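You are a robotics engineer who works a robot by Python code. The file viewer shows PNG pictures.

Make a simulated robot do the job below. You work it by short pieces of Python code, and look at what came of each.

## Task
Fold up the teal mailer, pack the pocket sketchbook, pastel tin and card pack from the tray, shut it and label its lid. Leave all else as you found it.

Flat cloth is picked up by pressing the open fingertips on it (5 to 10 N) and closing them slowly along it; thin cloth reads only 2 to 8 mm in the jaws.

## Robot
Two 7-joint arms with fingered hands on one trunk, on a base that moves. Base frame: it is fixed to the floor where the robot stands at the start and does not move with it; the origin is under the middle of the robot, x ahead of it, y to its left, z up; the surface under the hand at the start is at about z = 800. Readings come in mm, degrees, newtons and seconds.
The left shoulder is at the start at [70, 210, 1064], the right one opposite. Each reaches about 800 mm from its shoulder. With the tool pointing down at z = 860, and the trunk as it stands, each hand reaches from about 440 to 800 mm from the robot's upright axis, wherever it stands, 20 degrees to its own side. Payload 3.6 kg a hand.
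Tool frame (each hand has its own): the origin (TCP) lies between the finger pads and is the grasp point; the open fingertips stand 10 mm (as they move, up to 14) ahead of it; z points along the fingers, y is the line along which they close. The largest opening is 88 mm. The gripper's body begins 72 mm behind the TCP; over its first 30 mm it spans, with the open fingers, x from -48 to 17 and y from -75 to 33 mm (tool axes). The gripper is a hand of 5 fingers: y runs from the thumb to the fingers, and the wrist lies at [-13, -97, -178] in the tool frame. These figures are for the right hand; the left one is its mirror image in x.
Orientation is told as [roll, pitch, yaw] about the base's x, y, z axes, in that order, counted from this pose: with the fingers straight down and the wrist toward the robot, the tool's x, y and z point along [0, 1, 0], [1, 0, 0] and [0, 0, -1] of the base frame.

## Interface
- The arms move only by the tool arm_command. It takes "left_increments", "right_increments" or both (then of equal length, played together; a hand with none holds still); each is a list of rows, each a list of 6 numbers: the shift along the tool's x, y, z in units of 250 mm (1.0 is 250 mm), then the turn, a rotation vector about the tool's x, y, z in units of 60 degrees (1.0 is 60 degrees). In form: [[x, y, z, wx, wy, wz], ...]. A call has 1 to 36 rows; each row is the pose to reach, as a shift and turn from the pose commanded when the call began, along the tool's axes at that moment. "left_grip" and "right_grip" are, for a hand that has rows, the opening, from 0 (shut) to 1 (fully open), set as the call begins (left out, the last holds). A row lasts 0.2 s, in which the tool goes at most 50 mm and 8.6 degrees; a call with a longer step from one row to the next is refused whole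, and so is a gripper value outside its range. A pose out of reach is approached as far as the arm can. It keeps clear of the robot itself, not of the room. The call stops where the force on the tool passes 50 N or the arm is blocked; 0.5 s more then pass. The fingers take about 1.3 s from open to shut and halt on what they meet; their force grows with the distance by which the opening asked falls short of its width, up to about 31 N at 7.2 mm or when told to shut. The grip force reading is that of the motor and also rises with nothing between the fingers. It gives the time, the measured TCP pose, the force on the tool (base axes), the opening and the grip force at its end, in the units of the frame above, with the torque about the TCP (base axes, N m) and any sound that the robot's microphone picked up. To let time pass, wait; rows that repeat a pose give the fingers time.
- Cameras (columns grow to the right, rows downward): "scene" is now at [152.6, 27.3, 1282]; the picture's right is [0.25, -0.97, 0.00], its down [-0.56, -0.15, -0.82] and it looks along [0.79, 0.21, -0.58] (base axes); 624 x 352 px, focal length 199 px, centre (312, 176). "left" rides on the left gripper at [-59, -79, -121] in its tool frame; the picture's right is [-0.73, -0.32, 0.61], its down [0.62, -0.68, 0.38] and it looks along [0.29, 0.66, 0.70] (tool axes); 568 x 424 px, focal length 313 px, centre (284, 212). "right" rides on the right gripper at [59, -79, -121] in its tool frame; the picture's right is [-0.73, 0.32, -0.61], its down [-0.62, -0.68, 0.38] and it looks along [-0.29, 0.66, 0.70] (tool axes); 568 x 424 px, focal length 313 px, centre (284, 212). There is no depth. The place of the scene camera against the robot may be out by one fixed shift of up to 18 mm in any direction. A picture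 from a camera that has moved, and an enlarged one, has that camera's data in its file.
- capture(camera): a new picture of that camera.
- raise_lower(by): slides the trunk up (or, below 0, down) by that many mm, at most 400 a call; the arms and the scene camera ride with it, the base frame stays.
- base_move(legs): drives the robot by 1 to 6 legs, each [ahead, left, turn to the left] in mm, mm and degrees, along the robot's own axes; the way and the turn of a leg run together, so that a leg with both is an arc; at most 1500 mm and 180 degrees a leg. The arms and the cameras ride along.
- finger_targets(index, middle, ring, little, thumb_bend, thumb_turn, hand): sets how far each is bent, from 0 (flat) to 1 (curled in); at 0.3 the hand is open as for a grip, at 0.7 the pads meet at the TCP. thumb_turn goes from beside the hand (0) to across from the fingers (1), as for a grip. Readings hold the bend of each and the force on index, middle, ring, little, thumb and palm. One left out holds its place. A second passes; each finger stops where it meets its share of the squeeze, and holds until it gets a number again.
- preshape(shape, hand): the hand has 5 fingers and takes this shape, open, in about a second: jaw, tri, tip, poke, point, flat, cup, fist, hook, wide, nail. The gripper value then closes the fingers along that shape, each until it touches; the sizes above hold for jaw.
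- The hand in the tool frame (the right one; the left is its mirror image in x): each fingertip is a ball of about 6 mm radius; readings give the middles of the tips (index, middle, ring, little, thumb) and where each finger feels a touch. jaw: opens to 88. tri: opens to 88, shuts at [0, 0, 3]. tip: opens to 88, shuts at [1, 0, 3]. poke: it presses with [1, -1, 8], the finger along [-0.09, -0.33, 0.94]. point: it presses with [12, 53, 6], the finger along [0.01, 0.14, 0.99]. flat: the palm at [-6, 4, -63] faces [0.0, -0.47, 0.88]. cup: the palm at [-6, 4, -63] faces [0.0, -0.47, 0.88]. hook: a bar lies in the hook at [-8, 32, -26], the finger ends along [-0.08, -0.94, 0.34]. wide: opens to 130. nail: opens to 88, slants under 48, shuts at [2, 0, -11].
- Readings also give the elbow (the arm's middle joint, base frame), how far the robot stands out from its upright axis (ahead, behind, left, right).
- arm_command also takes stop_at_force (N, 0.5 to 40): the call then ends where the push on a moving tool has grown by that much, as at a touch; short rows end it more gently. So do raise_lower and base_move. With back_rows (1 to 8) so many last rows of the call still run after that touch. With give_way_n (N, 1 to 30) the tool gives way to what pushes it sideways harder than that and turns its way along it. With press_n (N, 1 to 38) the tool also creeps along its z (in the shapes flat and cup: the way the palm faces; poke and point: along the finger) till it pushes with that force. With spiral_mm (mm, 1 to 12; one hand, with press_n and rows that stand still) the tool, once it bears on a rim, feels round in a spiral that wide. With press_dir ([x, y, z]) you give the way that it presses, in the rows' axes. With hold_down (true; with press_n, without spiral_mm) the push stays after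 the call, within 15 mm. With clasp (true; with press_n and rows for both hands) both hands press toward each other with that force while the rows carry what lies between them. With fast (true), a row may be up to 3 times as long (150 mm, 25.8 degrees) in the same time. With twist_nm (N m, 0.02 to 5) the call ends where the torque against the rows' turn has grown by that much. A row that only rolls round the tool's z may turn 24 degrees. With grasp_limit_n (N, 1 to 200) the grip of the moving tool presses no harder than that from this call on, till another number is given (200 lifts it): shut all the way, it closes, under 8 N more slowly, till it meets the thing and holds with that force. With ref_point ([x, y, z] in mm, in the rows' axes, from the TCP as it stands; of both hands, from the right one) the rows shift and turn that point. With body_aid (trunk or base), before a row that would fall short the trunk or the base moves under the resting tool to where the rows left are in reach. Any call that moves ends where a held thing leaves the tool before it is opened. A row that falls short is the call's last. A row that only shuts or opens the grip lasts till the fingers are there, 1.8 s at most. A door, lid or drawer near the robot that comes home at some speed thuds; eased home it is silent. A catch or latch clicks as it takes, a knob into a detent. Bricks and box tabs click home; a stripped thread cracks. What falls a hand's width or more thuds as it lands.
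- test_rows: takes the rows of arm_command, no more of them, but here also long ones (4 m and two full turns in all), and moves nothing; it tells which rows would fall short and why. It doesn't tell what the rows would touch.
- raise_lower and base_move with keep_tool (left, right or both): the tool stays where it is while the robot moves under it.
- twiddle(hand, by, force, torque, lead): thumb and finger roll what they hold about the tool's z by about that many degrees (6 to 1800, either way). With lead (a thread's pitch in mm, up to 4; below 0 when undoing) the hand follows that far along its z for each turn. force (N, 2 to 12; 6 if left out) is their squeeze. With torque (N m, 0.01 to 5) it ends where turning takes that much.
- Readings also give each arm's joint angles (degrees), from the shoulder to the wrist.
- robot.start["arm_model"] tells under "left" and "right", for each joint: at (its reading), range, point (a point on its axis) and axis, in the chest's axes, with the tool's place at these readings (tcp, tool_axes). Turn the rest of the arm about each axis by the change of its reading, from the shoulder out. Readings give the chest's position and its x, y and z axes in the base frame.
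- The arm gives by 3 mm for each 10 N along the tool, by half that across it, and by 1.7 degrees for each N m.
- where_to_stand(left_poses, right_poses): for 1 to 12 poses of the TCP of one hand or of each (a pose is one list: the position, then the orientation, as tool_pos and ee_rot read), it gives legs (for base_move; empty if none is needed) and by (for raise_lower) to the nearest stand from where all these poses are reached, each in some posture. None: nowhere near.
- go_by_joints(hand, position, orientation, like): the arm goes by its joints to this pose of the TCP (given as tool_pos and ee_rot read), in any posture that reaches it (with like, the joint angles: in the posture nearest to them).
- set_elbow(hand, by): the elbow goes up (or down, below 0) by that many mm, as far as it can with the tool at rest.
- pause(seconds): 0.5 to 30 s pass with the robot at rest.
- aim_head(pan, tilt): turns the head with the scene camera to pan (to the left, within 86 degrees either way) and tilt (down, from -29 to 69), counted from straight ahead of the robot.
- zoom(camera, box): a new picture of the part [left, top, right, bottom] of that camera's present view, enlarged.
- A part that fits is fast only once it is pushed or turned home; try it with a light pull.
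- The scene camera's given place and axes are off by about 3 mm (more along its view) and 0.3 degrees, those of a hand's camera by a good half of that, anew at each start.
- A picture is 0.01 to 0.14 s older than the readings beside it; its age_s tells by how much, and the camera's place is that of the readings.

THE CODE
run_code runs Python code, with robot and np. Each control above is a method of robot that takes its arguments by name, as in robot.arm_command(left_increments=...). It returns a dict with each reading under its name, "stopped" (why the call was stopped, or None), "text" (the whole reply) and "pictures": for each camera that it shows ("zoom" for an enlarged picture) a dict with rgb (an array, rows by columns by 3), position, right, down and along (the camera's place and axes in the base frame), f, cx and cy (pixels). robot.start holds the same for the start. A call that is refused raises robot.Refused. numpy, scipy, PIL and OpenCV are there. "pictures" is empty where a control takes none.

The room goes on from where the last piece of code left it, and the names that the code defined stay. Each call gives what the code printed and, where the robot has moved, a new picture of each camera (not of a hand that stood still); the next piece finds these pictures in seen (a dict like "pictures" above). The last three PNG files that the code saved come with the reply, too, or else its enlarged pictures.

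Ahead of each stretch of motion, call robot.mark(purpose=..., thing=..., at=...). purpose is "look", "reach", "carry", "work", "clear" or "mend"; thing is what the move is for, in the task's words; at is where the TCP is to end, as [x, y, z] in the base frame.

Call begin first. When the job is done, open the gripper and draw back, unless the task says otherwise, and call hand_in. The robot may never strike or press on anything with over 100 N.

Request:
begin()

```text
The code runs in /workdir/runs/start0.
clock: 0.0
left_tool_pos: [435.6, 385.3, 1002.9]
left_ee_rot: [-0.1, 0.1, -0.1]
left_wrist_force: [-0.3, 0.1, -0.4]
left_wrist_torque: [-0.01, -0.03, 0.02]
left_finger_gap: 87.7
left_finger_force: 0.0
left_shape: jaw
left_bend: [0.3, 0.3, 0.3, 0.3, 0.3, 0.97]
left_finger forces: [0.0, 0.0, 0.0, 0.1, 0.0, 0.0]
left_fingertips: [[-5.0, 48.6, 2.8], [8.9, 49.7, 3.0], [23.6, 49.4, 0.4], [36.1, 48.3, -16.1], [0.2, -49.4, 0.6]]
left_joint angles: [2.8, 87.5, 22.7, 120.6, 82.3, -81.1, 30.0]
left_elbow: [96.7, 518.7, 1066.0]
right_tool_pos: [563.2, -79.7, 960.5]
right_ee_rot: [-0.1, 0.1, 0.0]
right_wrist_force: [0.4, -0.4, -0.3]
right_wrist_torque: [0.01, -0.01, -0.01]
right_finger_gap: 87.7
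right_finger_force: 0.0
right_shape: jaw
right_bend: [0.3, 0.3, 0.3, 0.3, 0.3, 0.97]
right_finger forces: [0.0, 0.0, 0.0, 0.0, 0.1, 0.0]
right_fingertips: [[5.0, 49.0, 1.3], [-9.3, 50.1, 3.1], [-22.1, 50.0, 0.6], [-36.2, 47.6, -15.5], [-0.3, -49.9, 0.7]]
right_joint angles: [101.0, 33.6, -90.3, 103.2, -114.7, 80.9, -108.3]
right_elbow: [334.7, -356.5, 1115.2]
trunk travel left (down, up): [-600.0, 340.0]
robot x, y, heading: [-0.1, -1.3, -0.1]
stands out: [627.0, 267.0, 584.0, 415.0]
chest position: [1.5, 0.3, 1064.7]
chest axes: [[1.0, 0.0, -0.0024], [0.0, 1.0, -0.001], [0.0024, 0.001, 1.0]]
head pan, tilt: [14.6, 35.0]
at 0 s; pictures: scene, right, left
```

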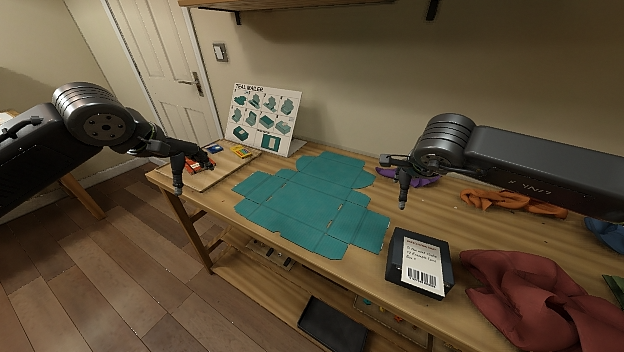

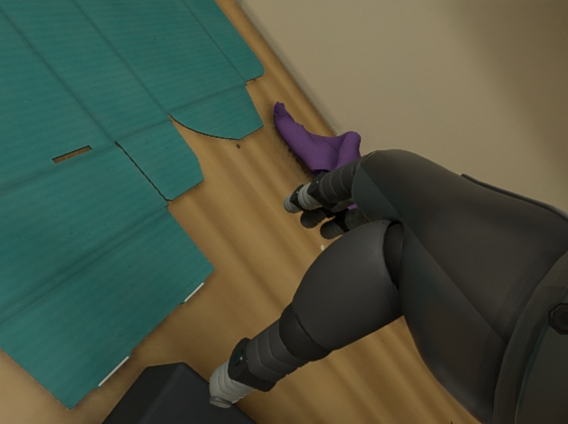

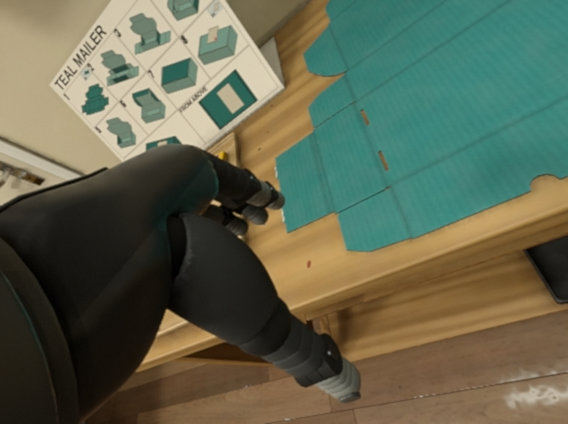

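```python
from PIL import Image
import json
print(robot.start.keys())
print(robot.start['arm_model'])
def save(p,name,scale=1):
    im=Image.fromarray(p['rgb'])
    if scale!=1: im=im.resize((int(im.width*scale),int(im.height*scale)),Image.LANCZOS)
    im.save(name)
z1=robot.zoom(camera='scene',box=[215,75,315,165])
print(z1['text'])
p=z1['pictures']['zoom'];print({k:(v if k!='rgb' else v.shape) for k,v in p.items()})
save(p,'z1.png')
z2=robot.zoom(camera='scene',box=[220,140,400,270]);save(z2['pictures']['zoom'],'z2.png')
z3=robot.zoom(camera='left',box=[40,0,300,180]);save(z3['pictures']['zoom'],'z3.png')
```

```text
dict_keys(['stopped', 'text', 'clock', 'left_tool_pos', 'left_ee_rot', 'left_wrist_force', 'left_wrist_torque', 'left_finger_gap', 'left_finger_force', 'left_shape', 'left_bend', 'left_finger forces', 'left_fingertips', 'left_joint angles', 'left_elbow', 'right_tool_pos', 'right_ee_rot', 'right_wrist_force', 'right_wrist_torque', 'right_finger_gap', 'right_finger_force', 'right_shape', 'right_bend', 'right_finger forces', 'right_fingertips', 'right_joint angles', 'right_elbow', 'trunk travel left (down, up)', 'robot x, y, heading', 'stands out', 'chest position', 'chest axes', 'head pan, tilt', 'pictures', 'arm_model'])
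{'left': {'at': [2.79, 87.52, 22.67, 120.65, 82.27, -81.05, 30.03], 'range': [[-66.0, 170.0], [-23.0, 147.0], [-147.0, 147.0], [2.0, 144.0], [-164.0, 164.0], [-81.0, 81.0], [-172.0, 172.0]], 'point': [[67.4, 141.2, 0.5], [67.4, 209.2, 0.5], [67.6, 301.1, -3.3], [94.3, 516.1, 0.2], [180.0, 495.2, 42.1], [333.4, 397.2, 119.9], [366.7, 397.2, 76.1]], 'axis': [[0.0, -1.0, -0.001], [0.9987, -0.0001, 0.0512], [-0.0022, -0.9991, 0.0422], [0.432, -0.039, -0.901], [-0.7748, 0.4953, -0.3929], [-0.3993, -0.8652, -0.3033], [-0.6047, -0.0001, 0.7964]], 'slides': [False, False, False, False, False, False, False], 'tcp': [430.9, 384.6, -57.5], 'tool_axes': [[0.0008, 1.0, 0.0007], [1.0, -0.0008, 0.0037], [0.0037, 0.0007, -1.0]]}, 'right': {'at': [101.01, 33.58, -90.32, 103.23, -114.73, 80.93, -108.3], 'range': [[-66.0, 170.0], [-23.0, 147.0], [-147.0, 147.0], [2.0, 144.0], [-164.0, 164.0], [-81.0, 81.0], [-172.0, 172.0]], 'point': [[67.4, -143.5, 0.2], [67.4, -211.4, 0.1], [142.6, -262.3, 14.9], [334.0, -356.9, 52.3], [392.7, -279.7, 63.4], [460.5, -94.0, 75.9], [493.7, -94.0, 32.1]], 'axis': [[0.0, -1.0, -0.001], [0.1934, 0.001, -0.9811], [0.8173, -0.5533, 0.1605], [-0.1904, 0.0036, 0.9817], [0.3424, 0.9375, 0.063], [-0.756, 0.3147, -0.574], [0.6049, 0.0008, -0.7963]], 'slides': [False, False, False, False, False, False, False], 'tcp': [558.0, -81.2, -101.5], 'tool_axes': [[0.0001, 1.0, 0.0011], [1.0, -0.0001, 0.0039], [0.0039, 0.0011, -1.0]]}}
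3.91 times; it has an f, cx and cy of its own
{'position': array([ 152.6,   27.3, 1282. ]), 'right': array([ 2.522e-01, -9.677e-01,  4.000e-04]), 'down': array([-0.5573, -0.1456, -0.8175]), 'along': array([ 0.7911,  0.2059, -0.576 ]), 'f': 777.7, 'cx': 495.8, 'cy': 395.0, 'age_s': 0.029, 'rgb': (352, 624, 3)}
at 0 s; pictures: z1.png, z2.png, z3.png
```

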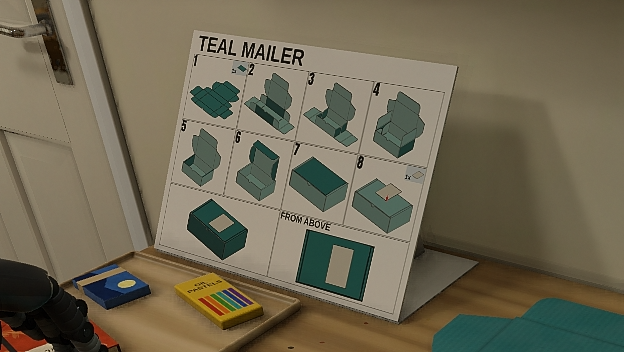

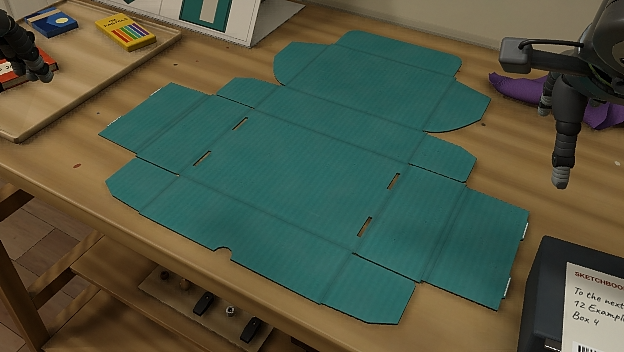

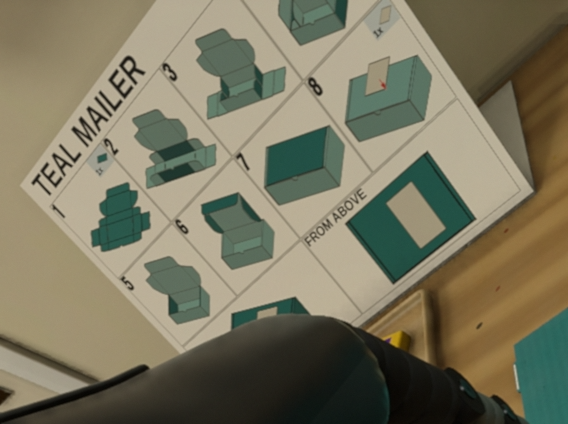

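```python
def zoom(cam,box,name,scale=1):
    z=robot.zoom(camera=cam,box=box); p=z['pictures']['zoom']; save(p,name,scale); return p
a=zoom('scene',[226,88,272,114],'z1.png',2)
b=zoom('scene',[256,92,302,120],'z2.png',2)
c=zoom('scene',[222,104,298,146],'z3.png',2)
```

```text
at 0 s; pictures: z1.png, z2.png, z3.png
```

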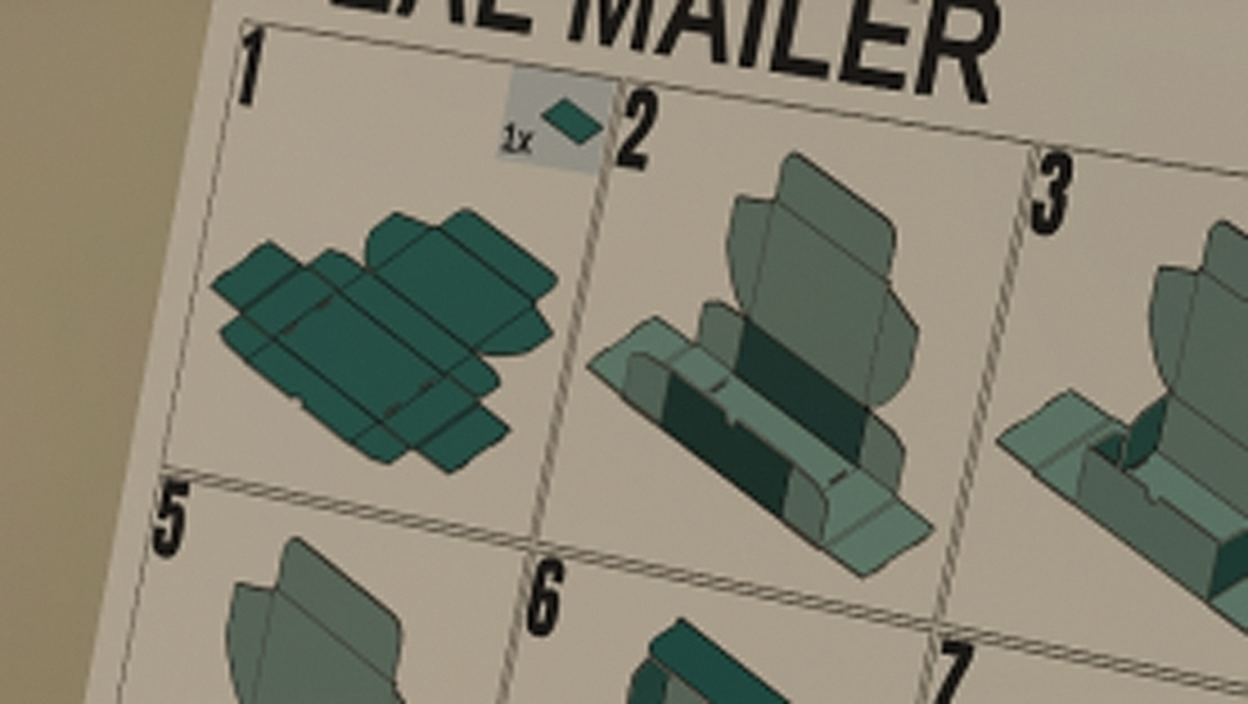

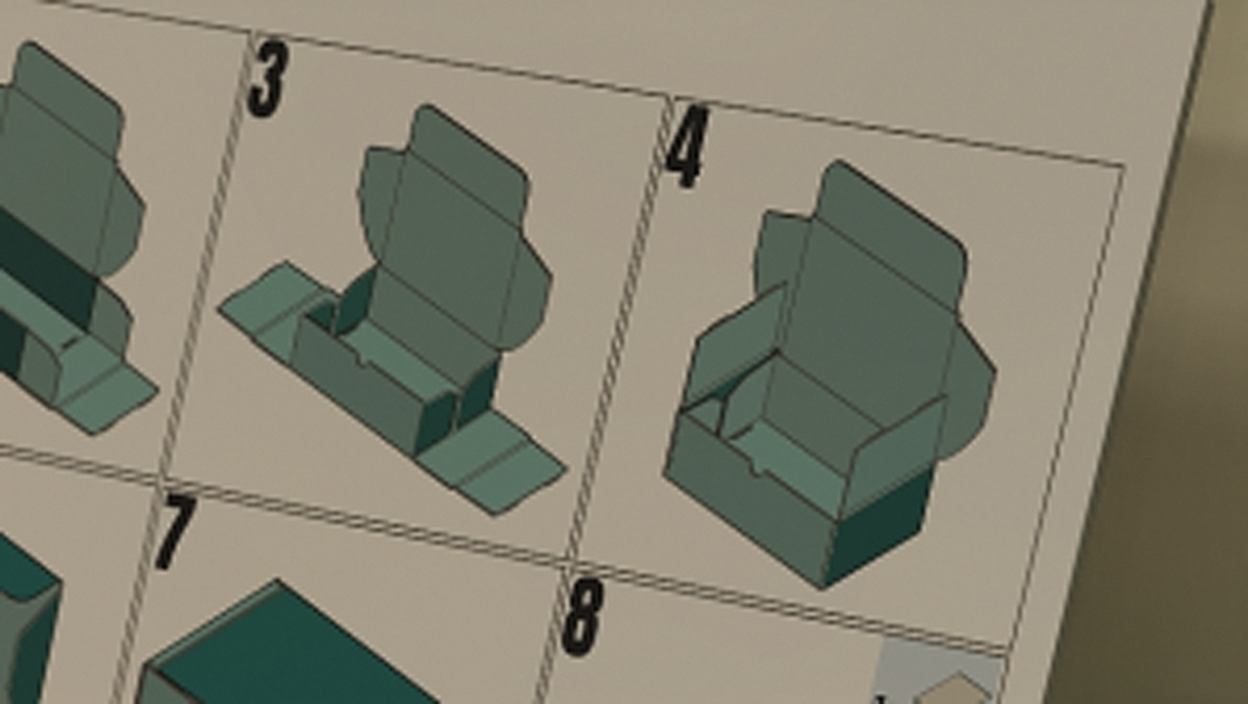

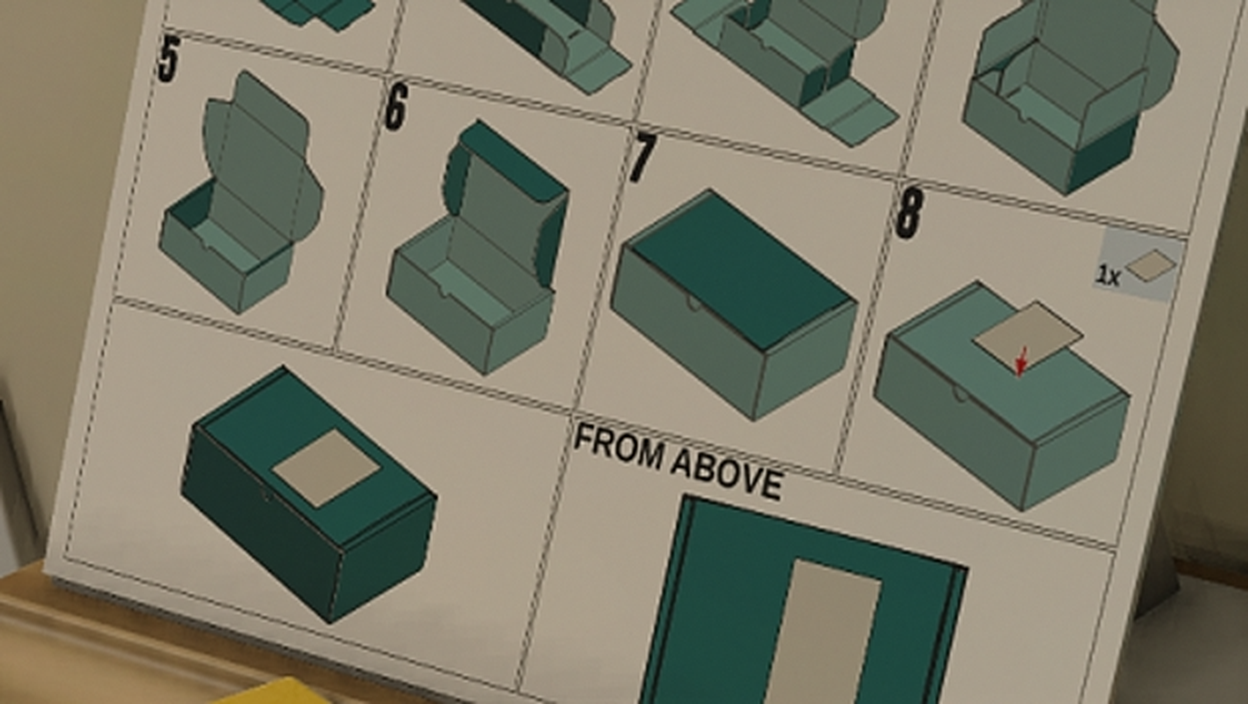

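```python
a=zoom('left',[70,30,160,110],'z1.png',2)
b=zoom('left',[115,0,215,65],'z2.png',2)
c=zoom('left',[95,50,200,150],'z3.png',2)
```

```text
at 0 s; pictures: z1.png, z2.png, z3.png
```

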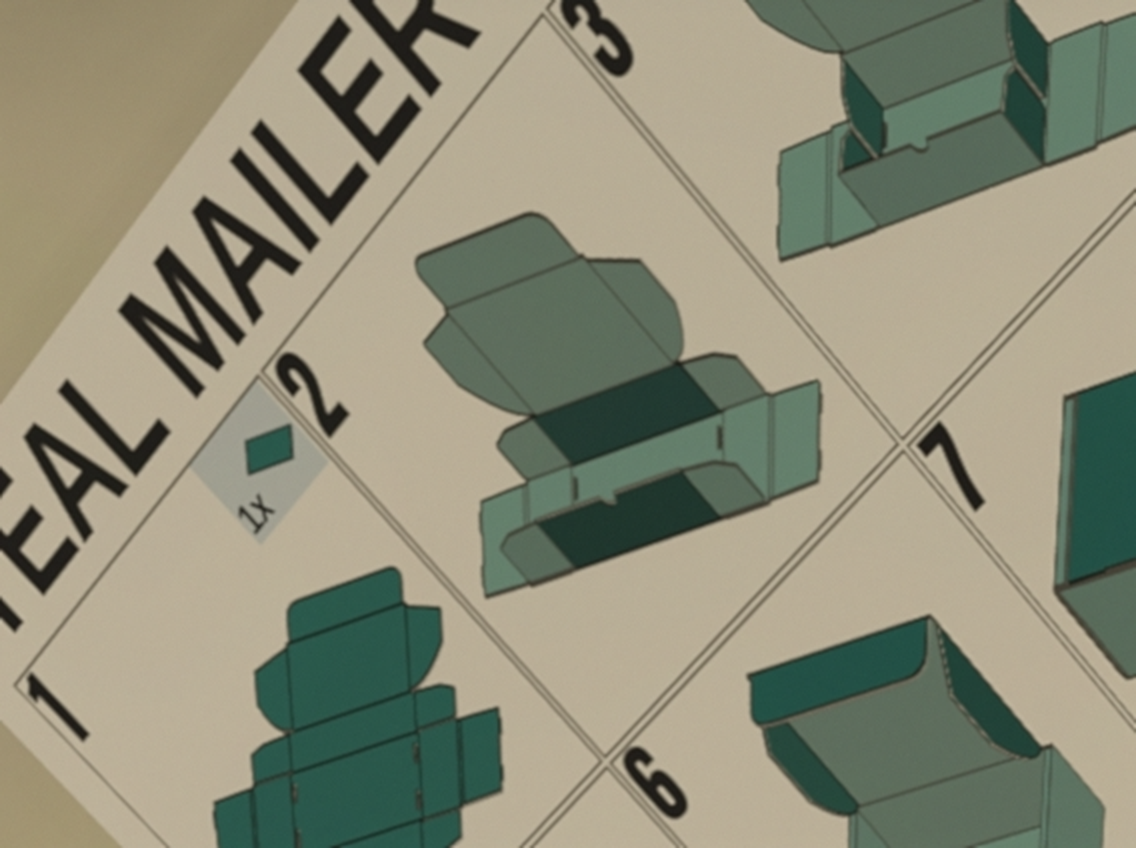

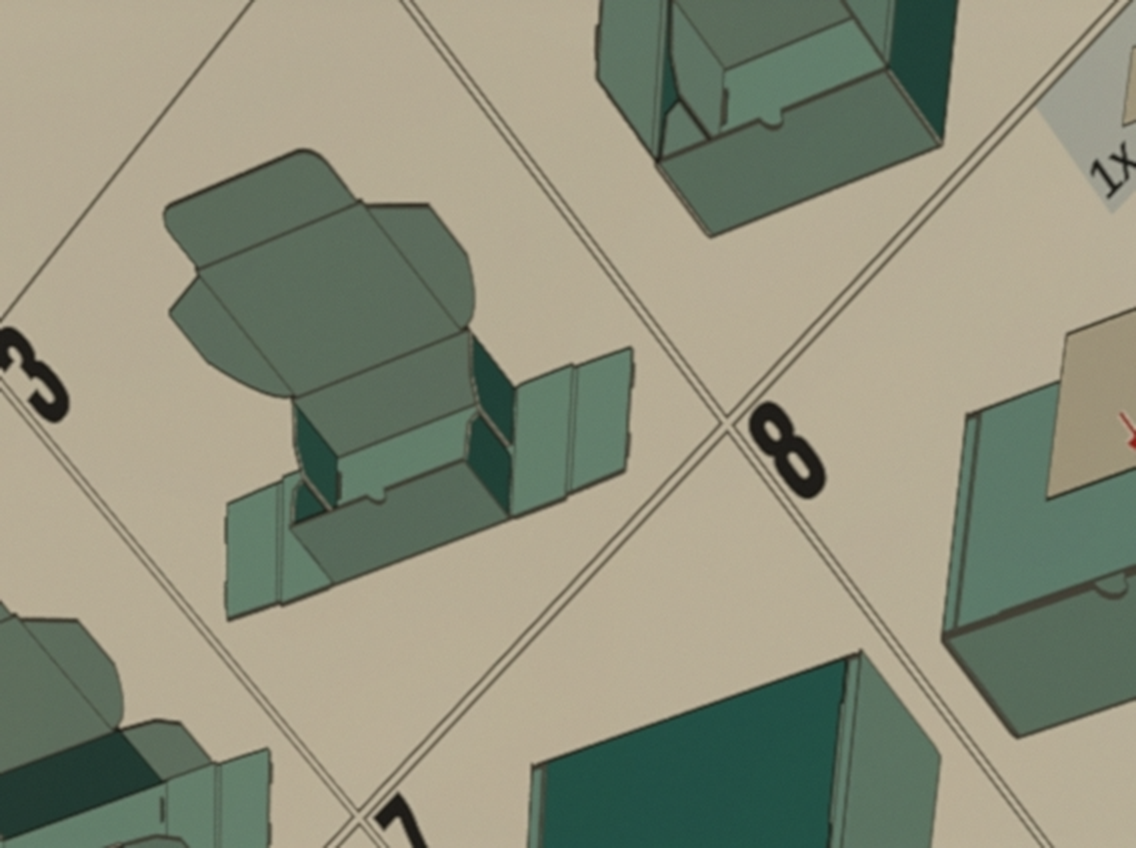

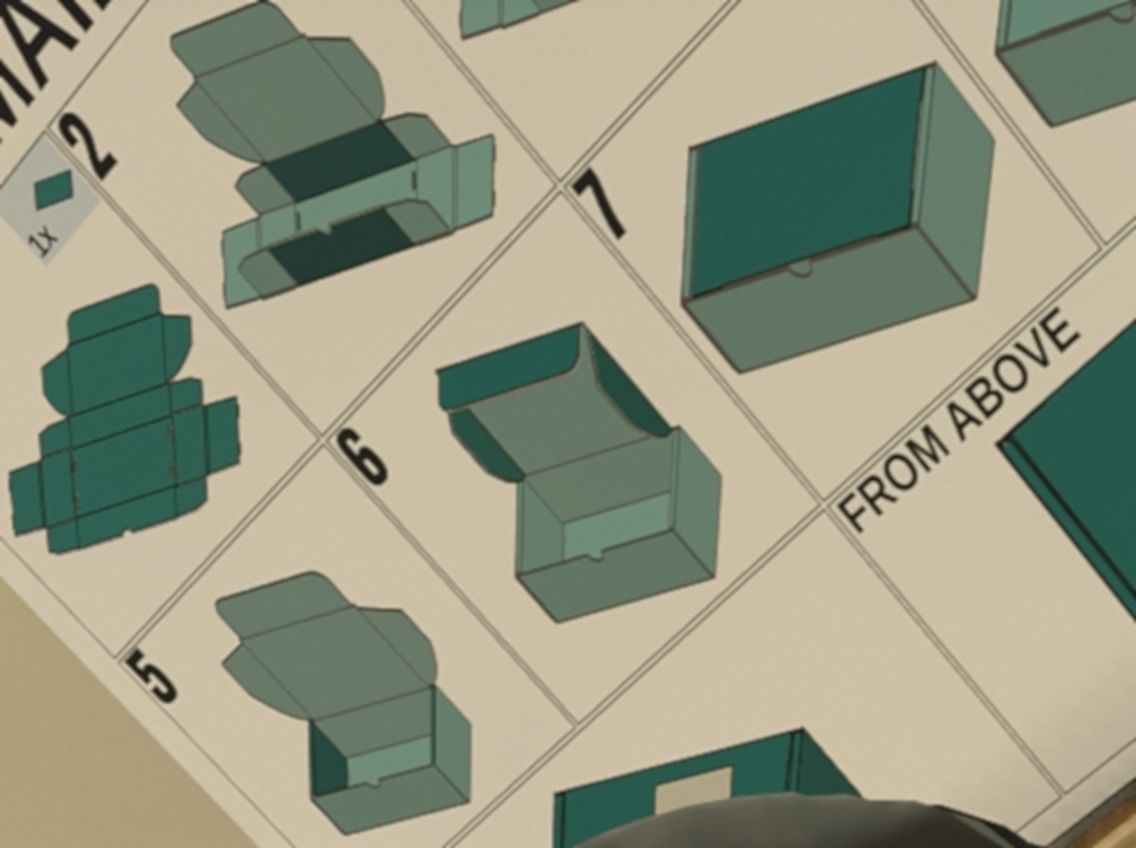

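```python
import cv2
def ray(p,u,v):
    d=np.array(p['along'])+np.array(p['right'])*(u-p['cx'])/p['f']+np.array(p['down'])*(v-p['cy'])/p['f']
    return np.array(p['position'],float),d/np.linalg.norm(d)
def hit(p,u,v,z):
    o,d=ray(p,u,v); return o+d*(z-o[2])/d[2]
def proj(p,X):
    X=np.asarray(X,float)-p['position']
    a=X@p['along']
    return np.stack([p['cx']+p['f']*(X@p['right'])/a,p['cy']+p['f']*(X@p['down'])/a],-1)
def ortho(ps,z,x0,x1,y0,y1,s=2,grid=50):
    H=int((x1-x0)*s);W=int((y1-y0)*s)
    xs=x1-np.arange(H)/s; ys=y1-np.arange(W)/s
    X=np.stack([np.repeat(xs[:,None],W,1),np.repeat(ys[None],H,0),np.full((H,W),z)],-1)
    out=np.zeros((H,W,3),np.uint8)
    if isinstance(ps,dict): ps=[ps]
    for p in ps:
        uv=proj(p,X).astype(np.float32)-0.5
        h,w=p['rgb'].shape[:2]
        m=(uv[...,0]>=0)&(uv[...,0]<w-1)&(uv[...,1]>=0)&(uv[...,1]<h-1)&(((X-p['position'])@p['along'])>0)
        im=cv2.remap(np.ascontiguousarray(p['rgb']),uv[...,0],uv[...,1],cv2.INTER_CUBIC)
        out[m]=im[m]
    if grid:
        o2=out.copy()
        for x in range(int(np.ceil(x0/grid))*grid,int(x1)+1,grid):
            r=int(round((x1-x)*s)); cv2.line(o2,(0,r),(W,r),(255,255,255),1); cv2.putText(out,str(x),(2,r-2),0,0.45,(255,255,0),1); cv2.putText(o2,str(x),(2,r-2),0,0.45,(255,255,0),1)
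        for y in range(int(np.ceil(y0/grid))*grid,int(y1)+1,grid):
            c=int(round((y1-y)*s)); cv2.line(o2,(c,0),(c,H),(255,255,255),1); cv2.putText(out,str(y),(c+2,12),0,0.45,(255,255,0),1); cv2.putText(o2,str(y),(c+2,12),0,0.45,(255,255,0),1)
        out=cv2.addWeighted(out,0.75,o2,0.25,0)
    return out
def tiles(cam,box,nx,ny):
    l,t,r,b=box; out=[]
    for i in range(nx):
        for j in range(ny):
            bx=[l+(r-l)*i/nx-2,t+(b-t)*j/ny-2,l+(r-l)*(i+1)/nx+2,t+(b-t)*(j+1)/ny+2]
            W,H=(624,352) if cam=='scene' else (568,424)
            bx=[max(0,bx[0]),max(0,bx[1]),min(W,bx[2]),min(H,bx[3])]
            out.append(robot.zoom(camera=cam,box=[int(round(q)) for q in bx])['pictures']['zoom'])
    return out
S0=robot.start['pictures']
TS=tiles('scene',[140,120,480,310],3,3)
TL=tiles('left',[260,0,568,270],2,2)
TR=tiles('right',[0,0,290,424],2,3)
Image.fromarray(ortho([S0['scene']]+TS,800,300,900,-300,700,1.5)).save('z1.png')
Image.fromarray(ortho([S0['left']]+TL,800,350,850,-100,500,2)).save('z2.png')
Image.fromarray(ortho([S0['right']]+TR,800,350,850,-100,500,2)).save('z3.png')
```

```text
at 0 s; pictures: z1.png, z2.png, z3.png
```

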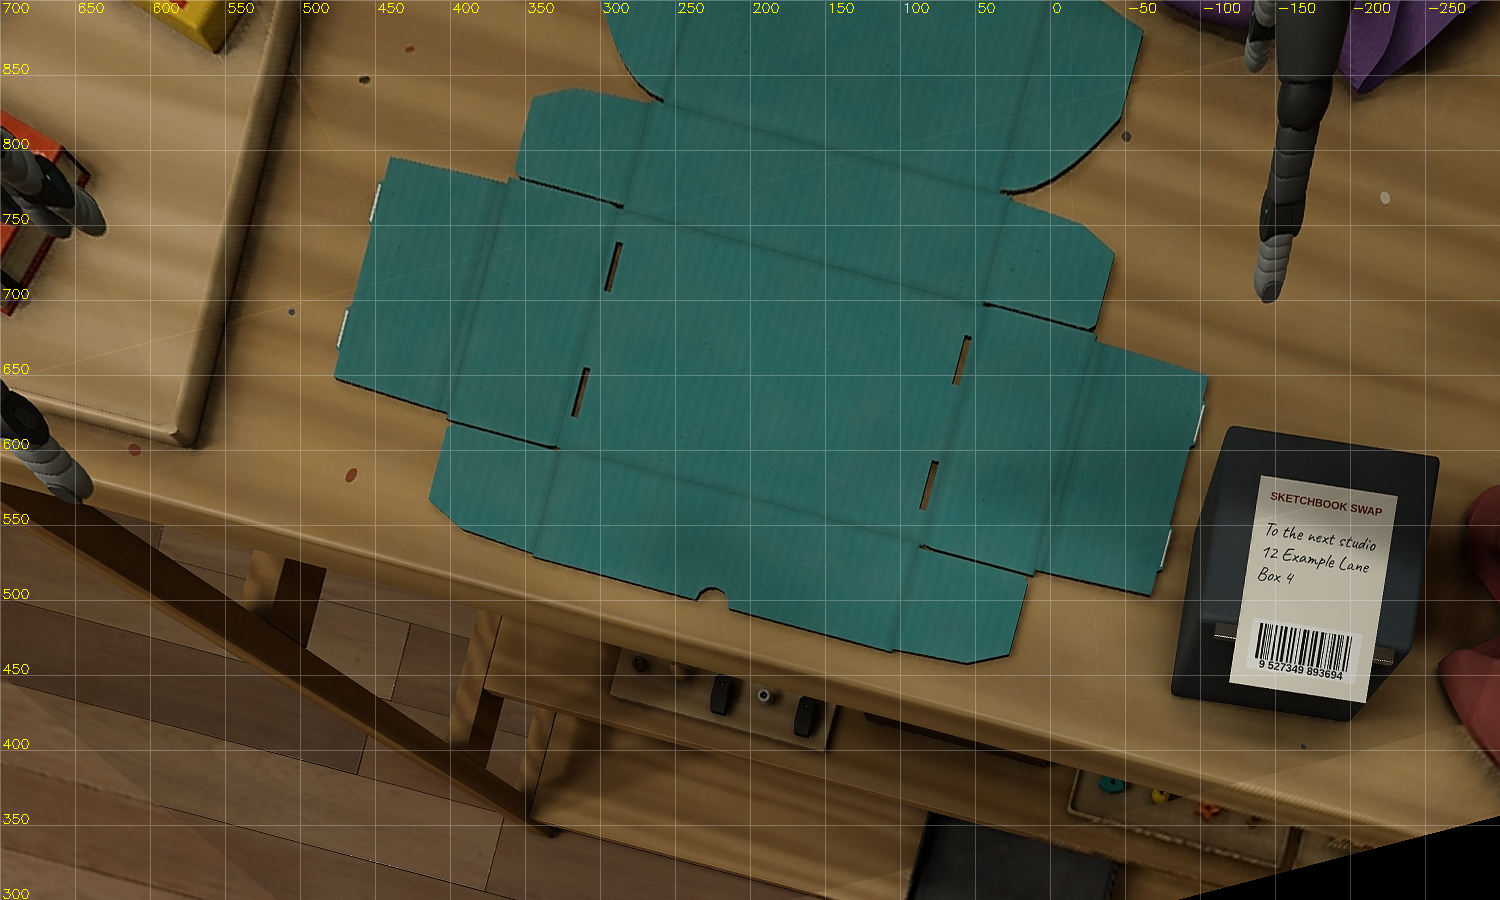

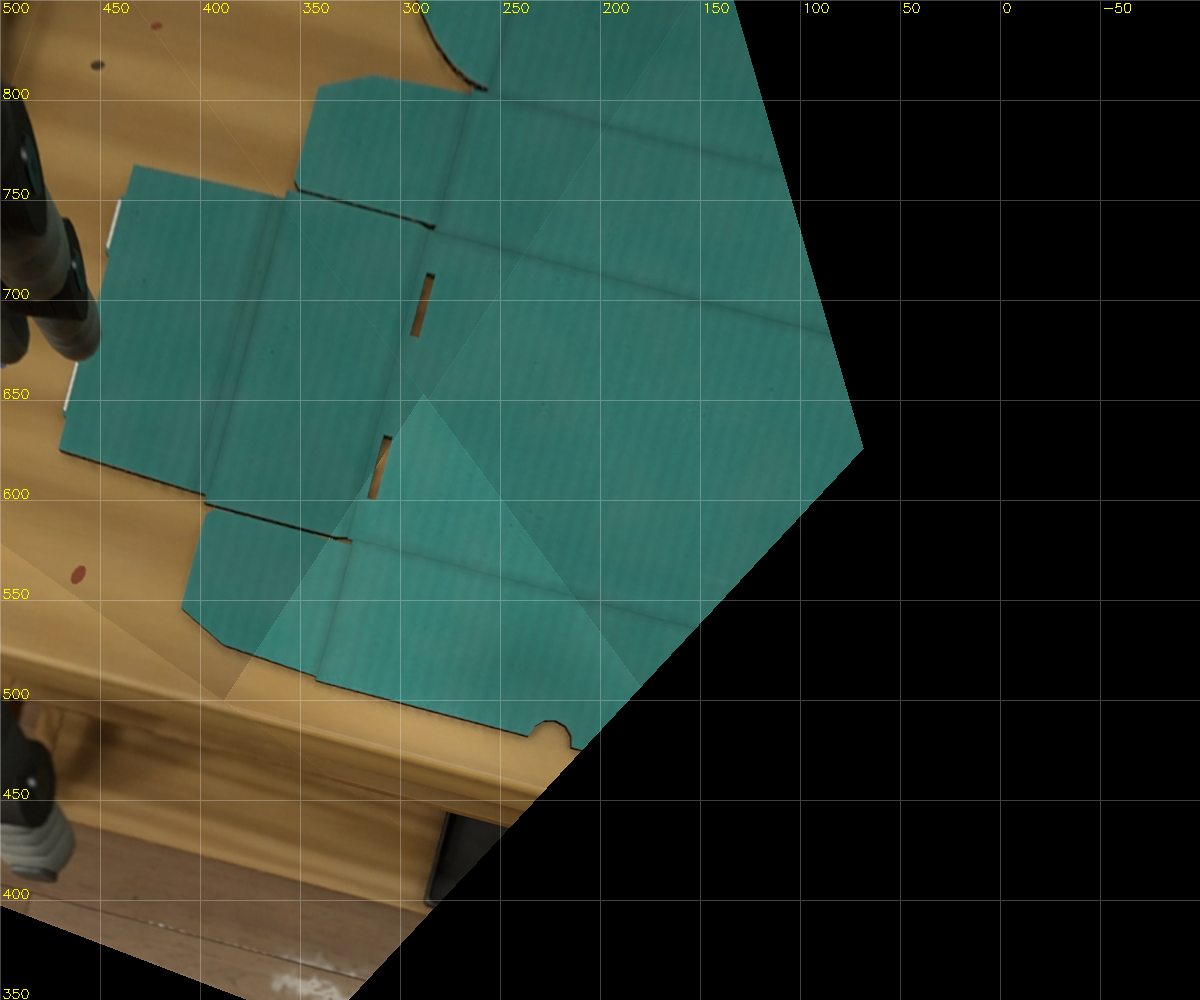

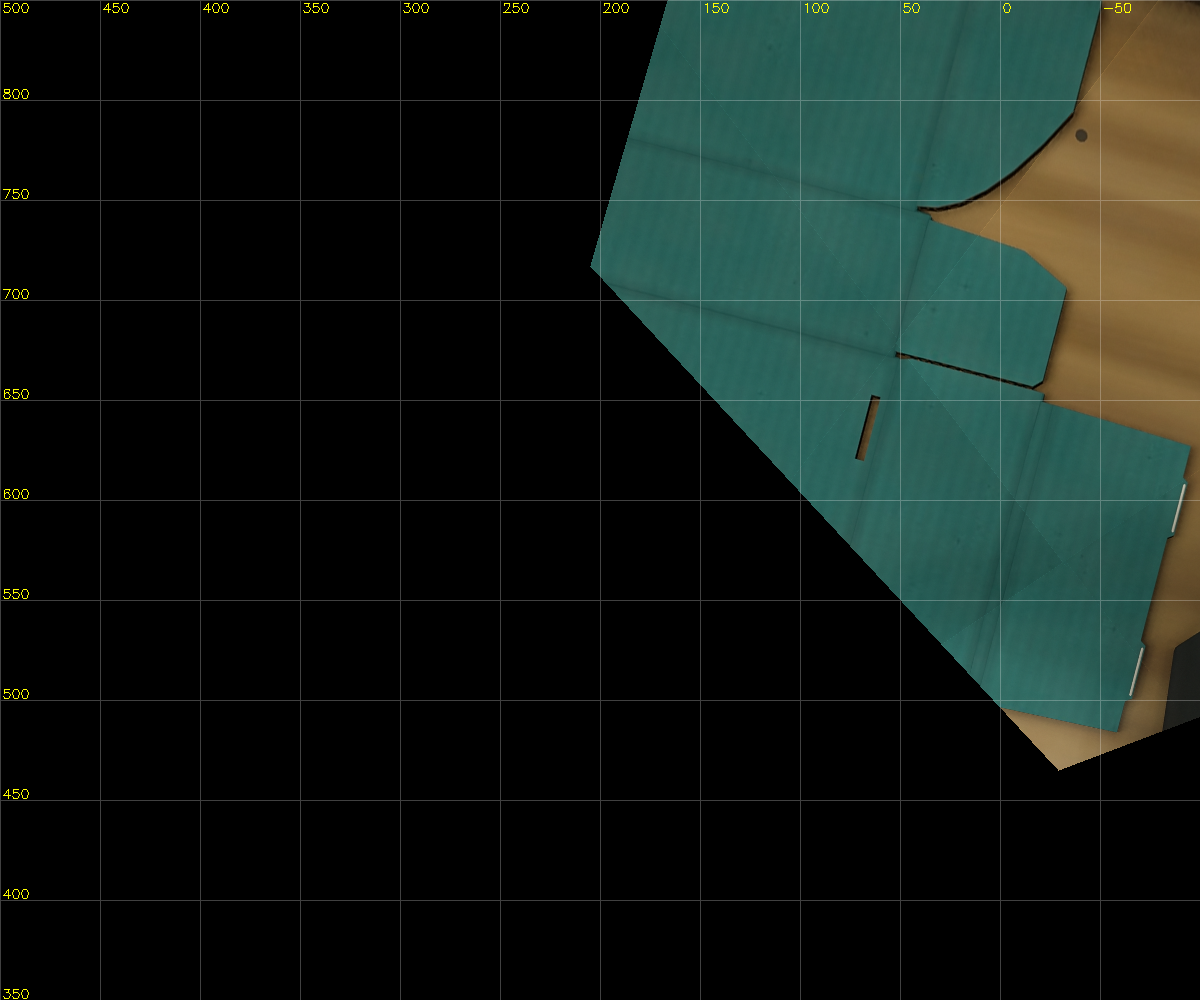

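```python
from scipy.optimize import least_squares
def sc(c,r): return np.array([900-r/1.5,700-c/1.5,800])
def hc(c,r): return np.array([850-r/2,500-c/2,800])
pairs=[('left',sc(351,475),hc(78,575),0),('left',sc(364,79),hc(97,65),0),('left',sc(410,49),hc(156,26),0),('right',sc(1126,136),hc(1081,135),0),
('left',sc(622,243),hc(435,275),3),('left',sc(590,368),hc(392,437),3),('left',sc(623,205),hc(435,226),3),('left',sc(533,556),hc(316,680),3),('left',sc(697,599),hc(528,735),3),
('right',sc(984,303),hc(896,352),3),('right',sc(971,336),hc(880,397),3),('right',sc(1001,190),hc(918,207),3)]
def res(q):
    s=q[:3];z=q[3];r=[]
    for cam,a,b,h in pairs:
        o=S0['scene']['position'];d=a-o;o2=o+s;A=o2+d*(z+h-o2[2])/d[2]
        o=S0[cam]['position'];d=b-o;B=o+d*(z+h-o[2])/d[2]
        r+=list((A-B)[:2])
    return r
f=least_squares(res,[0,0,0,800]);print(f.x,np.round(f.fun,1))
for z in [795,798,800,802,805]:
    g=least_squares(lambda q:res(np.r_[q,z]),[0,0,0]);print(z,g.x,np.linalg.norm(g.x),np.std(g.fun))
a=zoom('scene',[160,140,230,200],'z1.png',2)
b=zoom('scene',[375,155,435,215],'z2.png',2)
from scipy.spatial.transform import Rotation as Rot
R0=np.array([[0,1,0],[1,0,0],[0,0,-1.]]).T
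def Rof(rpy): return Rot.from_euler('xyz',rpy,degrees=True).as_matrix()@R0
for h,p in (('left',a),('right',b)):
    st=robot.start;T=np.array(st[h+'_tool_pos'])+np.array(st[h+'_fingertips'])@Rof(st[h+'_ee_rot']).T
    print(h,T,2*proj(p,T),2*proj(p,T-f.x[:3]))
c=zoom('scene',[385,220,465,305],'z3.png',2)
```

```text
[ -6.31017663   7.89110113 -15.84041336 798.52903322] [ 0.7 -0.8  0.7  0.3  0.5  0.2 -0.6  0.2 -0.2  1.2  0.1  0.4 -0.2  0.6
  0.2 -0.8 -0.1 -0.7 -0.9 -0.3  0.2  0.1 -0.4 -0.3]
795 [ -5.14798775   7.44620659 -17.60537462] 19.796388202957804 1.031468450941309
798 [ -6.13595498   7.82440723 -16.10499604] 18.92728690296091 0.5585920457485151
800 [ -6.79459917   8.07654115 -15.10474406] 18.426893061321202 0.6545045928833758
802 [ -7.45324248   8.32867534 -14.10449276] 17.995954335908614 1.0192265942256151
805 [ -8.44120796   8.70687659 -12.6041156 ] 17.49078105203074 1.6973277842818415
left [[ 484.18624512  380.21031399 1000.0239122 ]
 [ 485.31010979  394.10800341  999.79773292]
 [ 485.04026797  408.81301223 1002.37259231]
 [ 483.99089791  421.34364169 1018.85264534]
 [ 386.19944992  385.58517311 1002.38587198]] [[786.58560328 395.84401627]
 [734.67683111 384.57665336]
 [671.65052819 365.6643921 ]
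 [592.53002702 295.4125242 ]
 [395.97454264 679.46370244]] [[816.23650497 322.84172585]
 [763.49244675 312.01520906]
 [699.65867965 293.07822457]
 [620.05029396 220.85045784]
 [425.76385878 596.68856762]]
right [[ 612.19764121  -74.70227654  959.10575624]
 [ 613.29454151  -89.00539635  957.32880002]
 [ 613.19894397 -101.80101354  959.85130711]
 [ 610.82709032 -115.87289227  975.98005594]
 [ 513.29885519  -80.00122127  959.88761762]] [[479.58716105 346.52981228]
 [543.91770877 359.66211756]
 [607.06028999 359.91296149]
 [696.39950892 318.08452022]
 [544.88346091 651.55851556]] [[531.22153987 279.27515826]
 [596.36615911 292.41653463]
 [660.63288884 292.12929117]
 [752.489821   247.92940276]
 [606.66444538 576.15647665]]
at 0 s; pictures: z1.png, z2.png, z3.png
```

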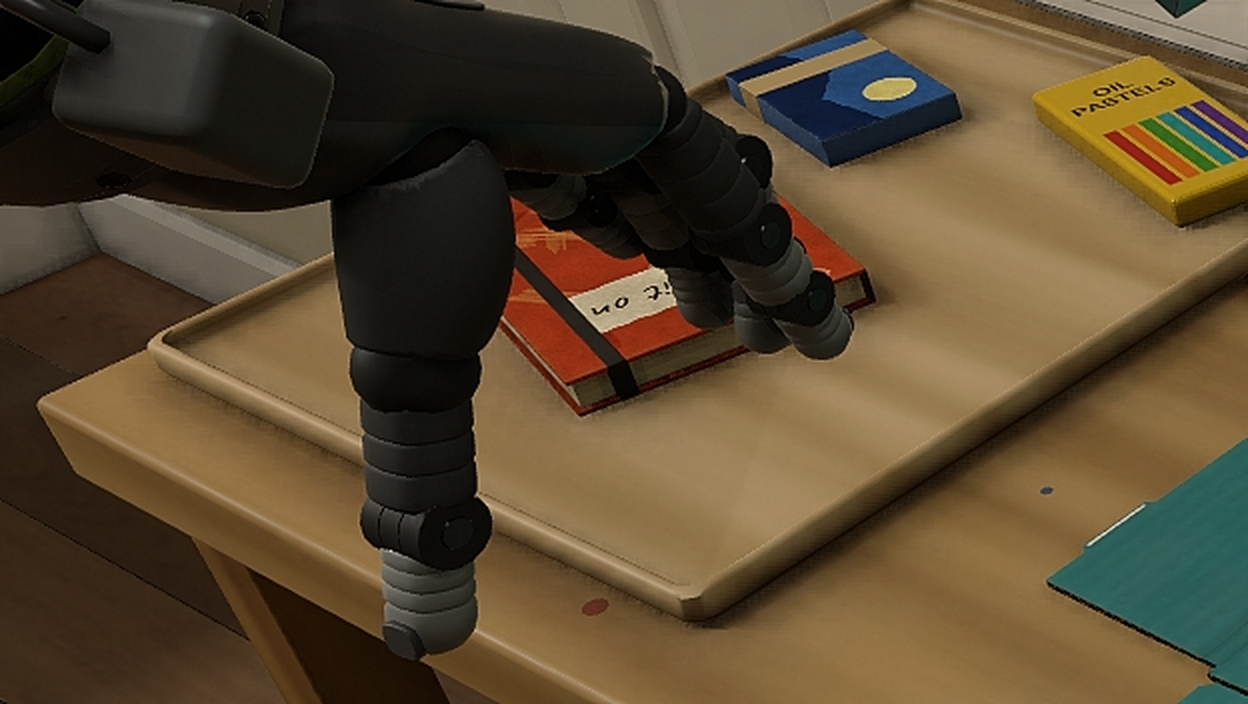

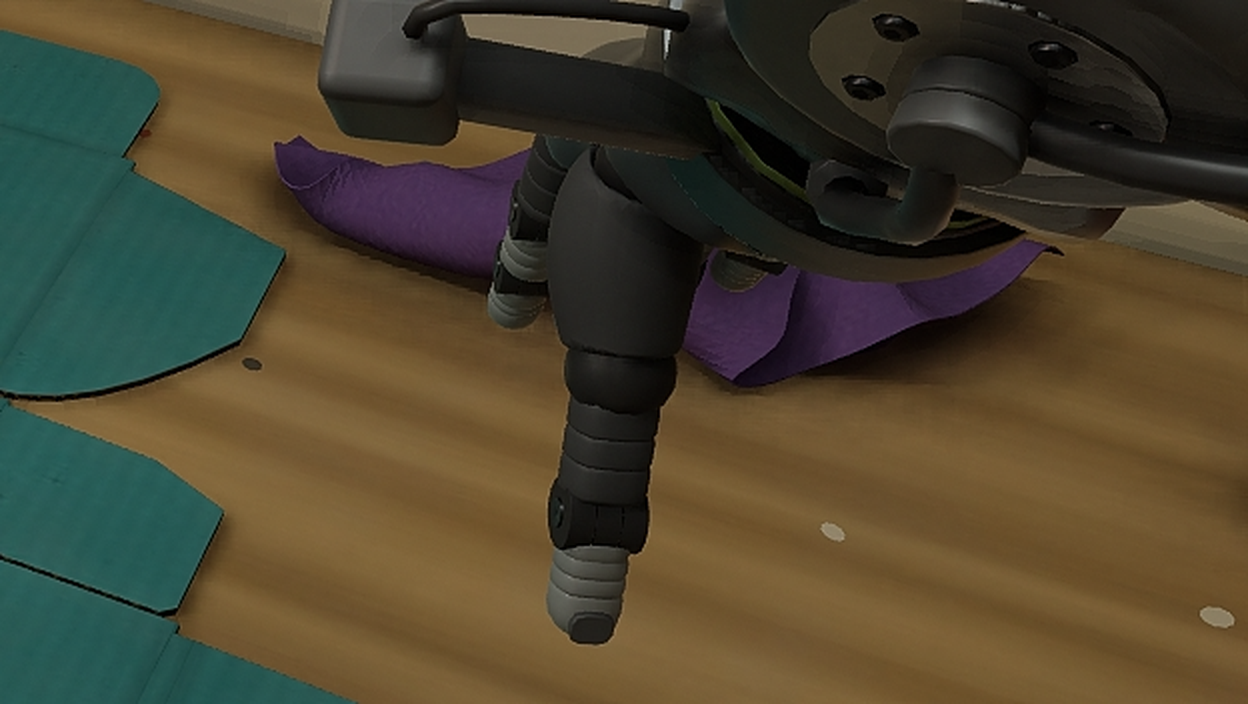

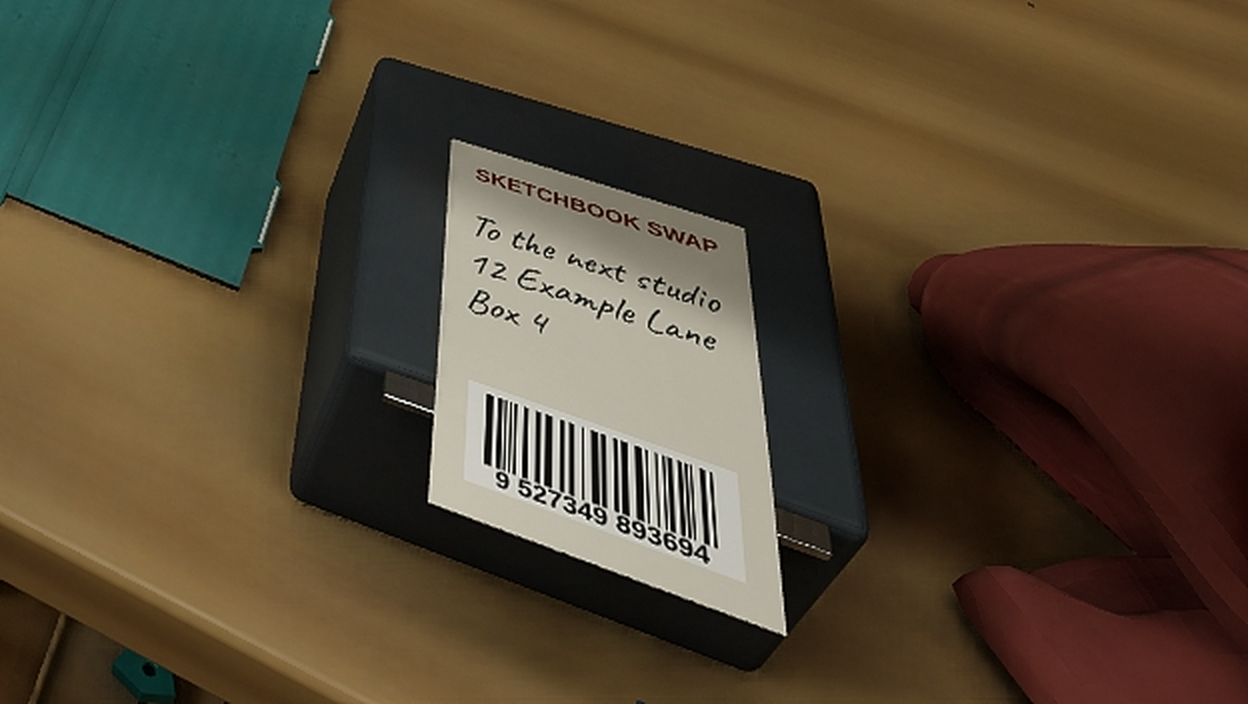

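```python
st=robot.start
tipobs=[('left',0,a,(822,330)),('left',4,a,(430,610)),('right',0,b,(515,303)),('right',4,b,(586,598))]
def res2(q):
    s=q[:3];z=q[3];Rr=Rot.from_rotvec(np.radians(q[4:7])).as_matrix();r=[]
    for cam,a_,b_,h in pairs:
        o=S0['scene']['position'];d=Rr@(a_-o);o2=o+s;A=o2+d*(z+h-o2[2])/d[2]
        o=S0[cam]['position']+(q[7:10] if cam=='left' else q[10:13]);d=b_-S0[cam]['position'];B=o+d*(z+h-o[2])/d[2]
        r+=list((A-B)[:2]/0.7)
    for h,i,p,uv in tipobs:
        T=np.array(st[h+'_tool_pos'])+Rof(st[h+'_ee_rot'])@np.array(st[h+'_fingertips'][i])
        o,d=ray(p,uv[0]/2,uv[1]/2);d=Rr@d;e=T-o-s;e-=d*(e@d);r+=list(e/1.5)
    r+=list(q[4:7]/0.3)+list(q[7:13]/2.0)
    return r
f2=least_squares(res2,[0,0,0,800]+[0]*9);print(np.round(f2.x,2),np.round(f2.fun,1))
SH=f2.x[:3].copy();SR=Rot.from_rotvec(np.radians(f2.x[4:7])).as_matrix()
Mc0=np.stack([S0['scene'][k] for k in ('right','down','along')],1)
SRc=Mc0.T@SR@Mc0; 
hd0=np.radians(st['robot x, y, heading'][2])
def fixs(p,heading=0.0):
    q=dict(p);M=np.stack([p[k] for k in ('right','down','along')],1)@SRc
    q['right'],q['down'],q['along']=M[:,0],M[:,1],M[:,2]
    q['position']=np.array(p['position'])+Rot.from_euler('z',heading,degrees=True).as_matrix()@SH
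    return q
def orthoF(ps,O,ang,z,u0,u1,v0,v1,s=2,grid=20):
    # frame: u = depth axis (ang), v = to the left
    Rz=Rot.from_euler('z',ang,degrees=True).as_matrix()
    if isinstance(ps,dict): ps=[ps]
    qs=[]
    for p in ps:
        q=dict(p);q['position']=Rz.T@(np.array(p['position'])-np.r_[O[:2],0])
        for k in ('right','down','along'): q[k]=Rz.T@p[k]
        qs.append(q)
    return ortho(qs,z,u0,u1,v0,v1,s,grid)
TS2=[fixs(p) for p in [S0['scene']]+TS]
Image.fromarray(orthoF(TS2,[628,190],-14.6,803,-200,420,-320,320,2,20)).save('z1.png')
Image.fromarray(orthoF(TS2,[628,190],-14.6,803,-260,460,-600,760,1.1,50)).save('z2.png')
```

```text
[-5.7800e+00  7.6400e+00 -8.6200e+00  8.0027e+02 -2.2000e-01  3.0000e-01
  2.0000e-02  6.3000e-01 -8.3000e-01  7.8000e-01  1.0300e+00 -1.9000e+00
  1.3200e+00] [ 0.2 -0.  -0.1 -0.  -0.2 -0.3  0.3 -0.4  0.2  1.2  0.3  0.5  0.2  0.2
 -0.2 -0.5 -0.3 -1.2 -0.8 -0.2  0.7  0.5  0.  -0.3 -0.6  0.1 -0.6  0.1
 -0.4 -0.4  0.7 -0.3  1.2  0.4 -0.4  0.6 -0.7  1.   0.1  0.3 -0.4  0.4
  0.5 -1.   0.7]
at 0 s; pictures: z1.png, z2.png
```

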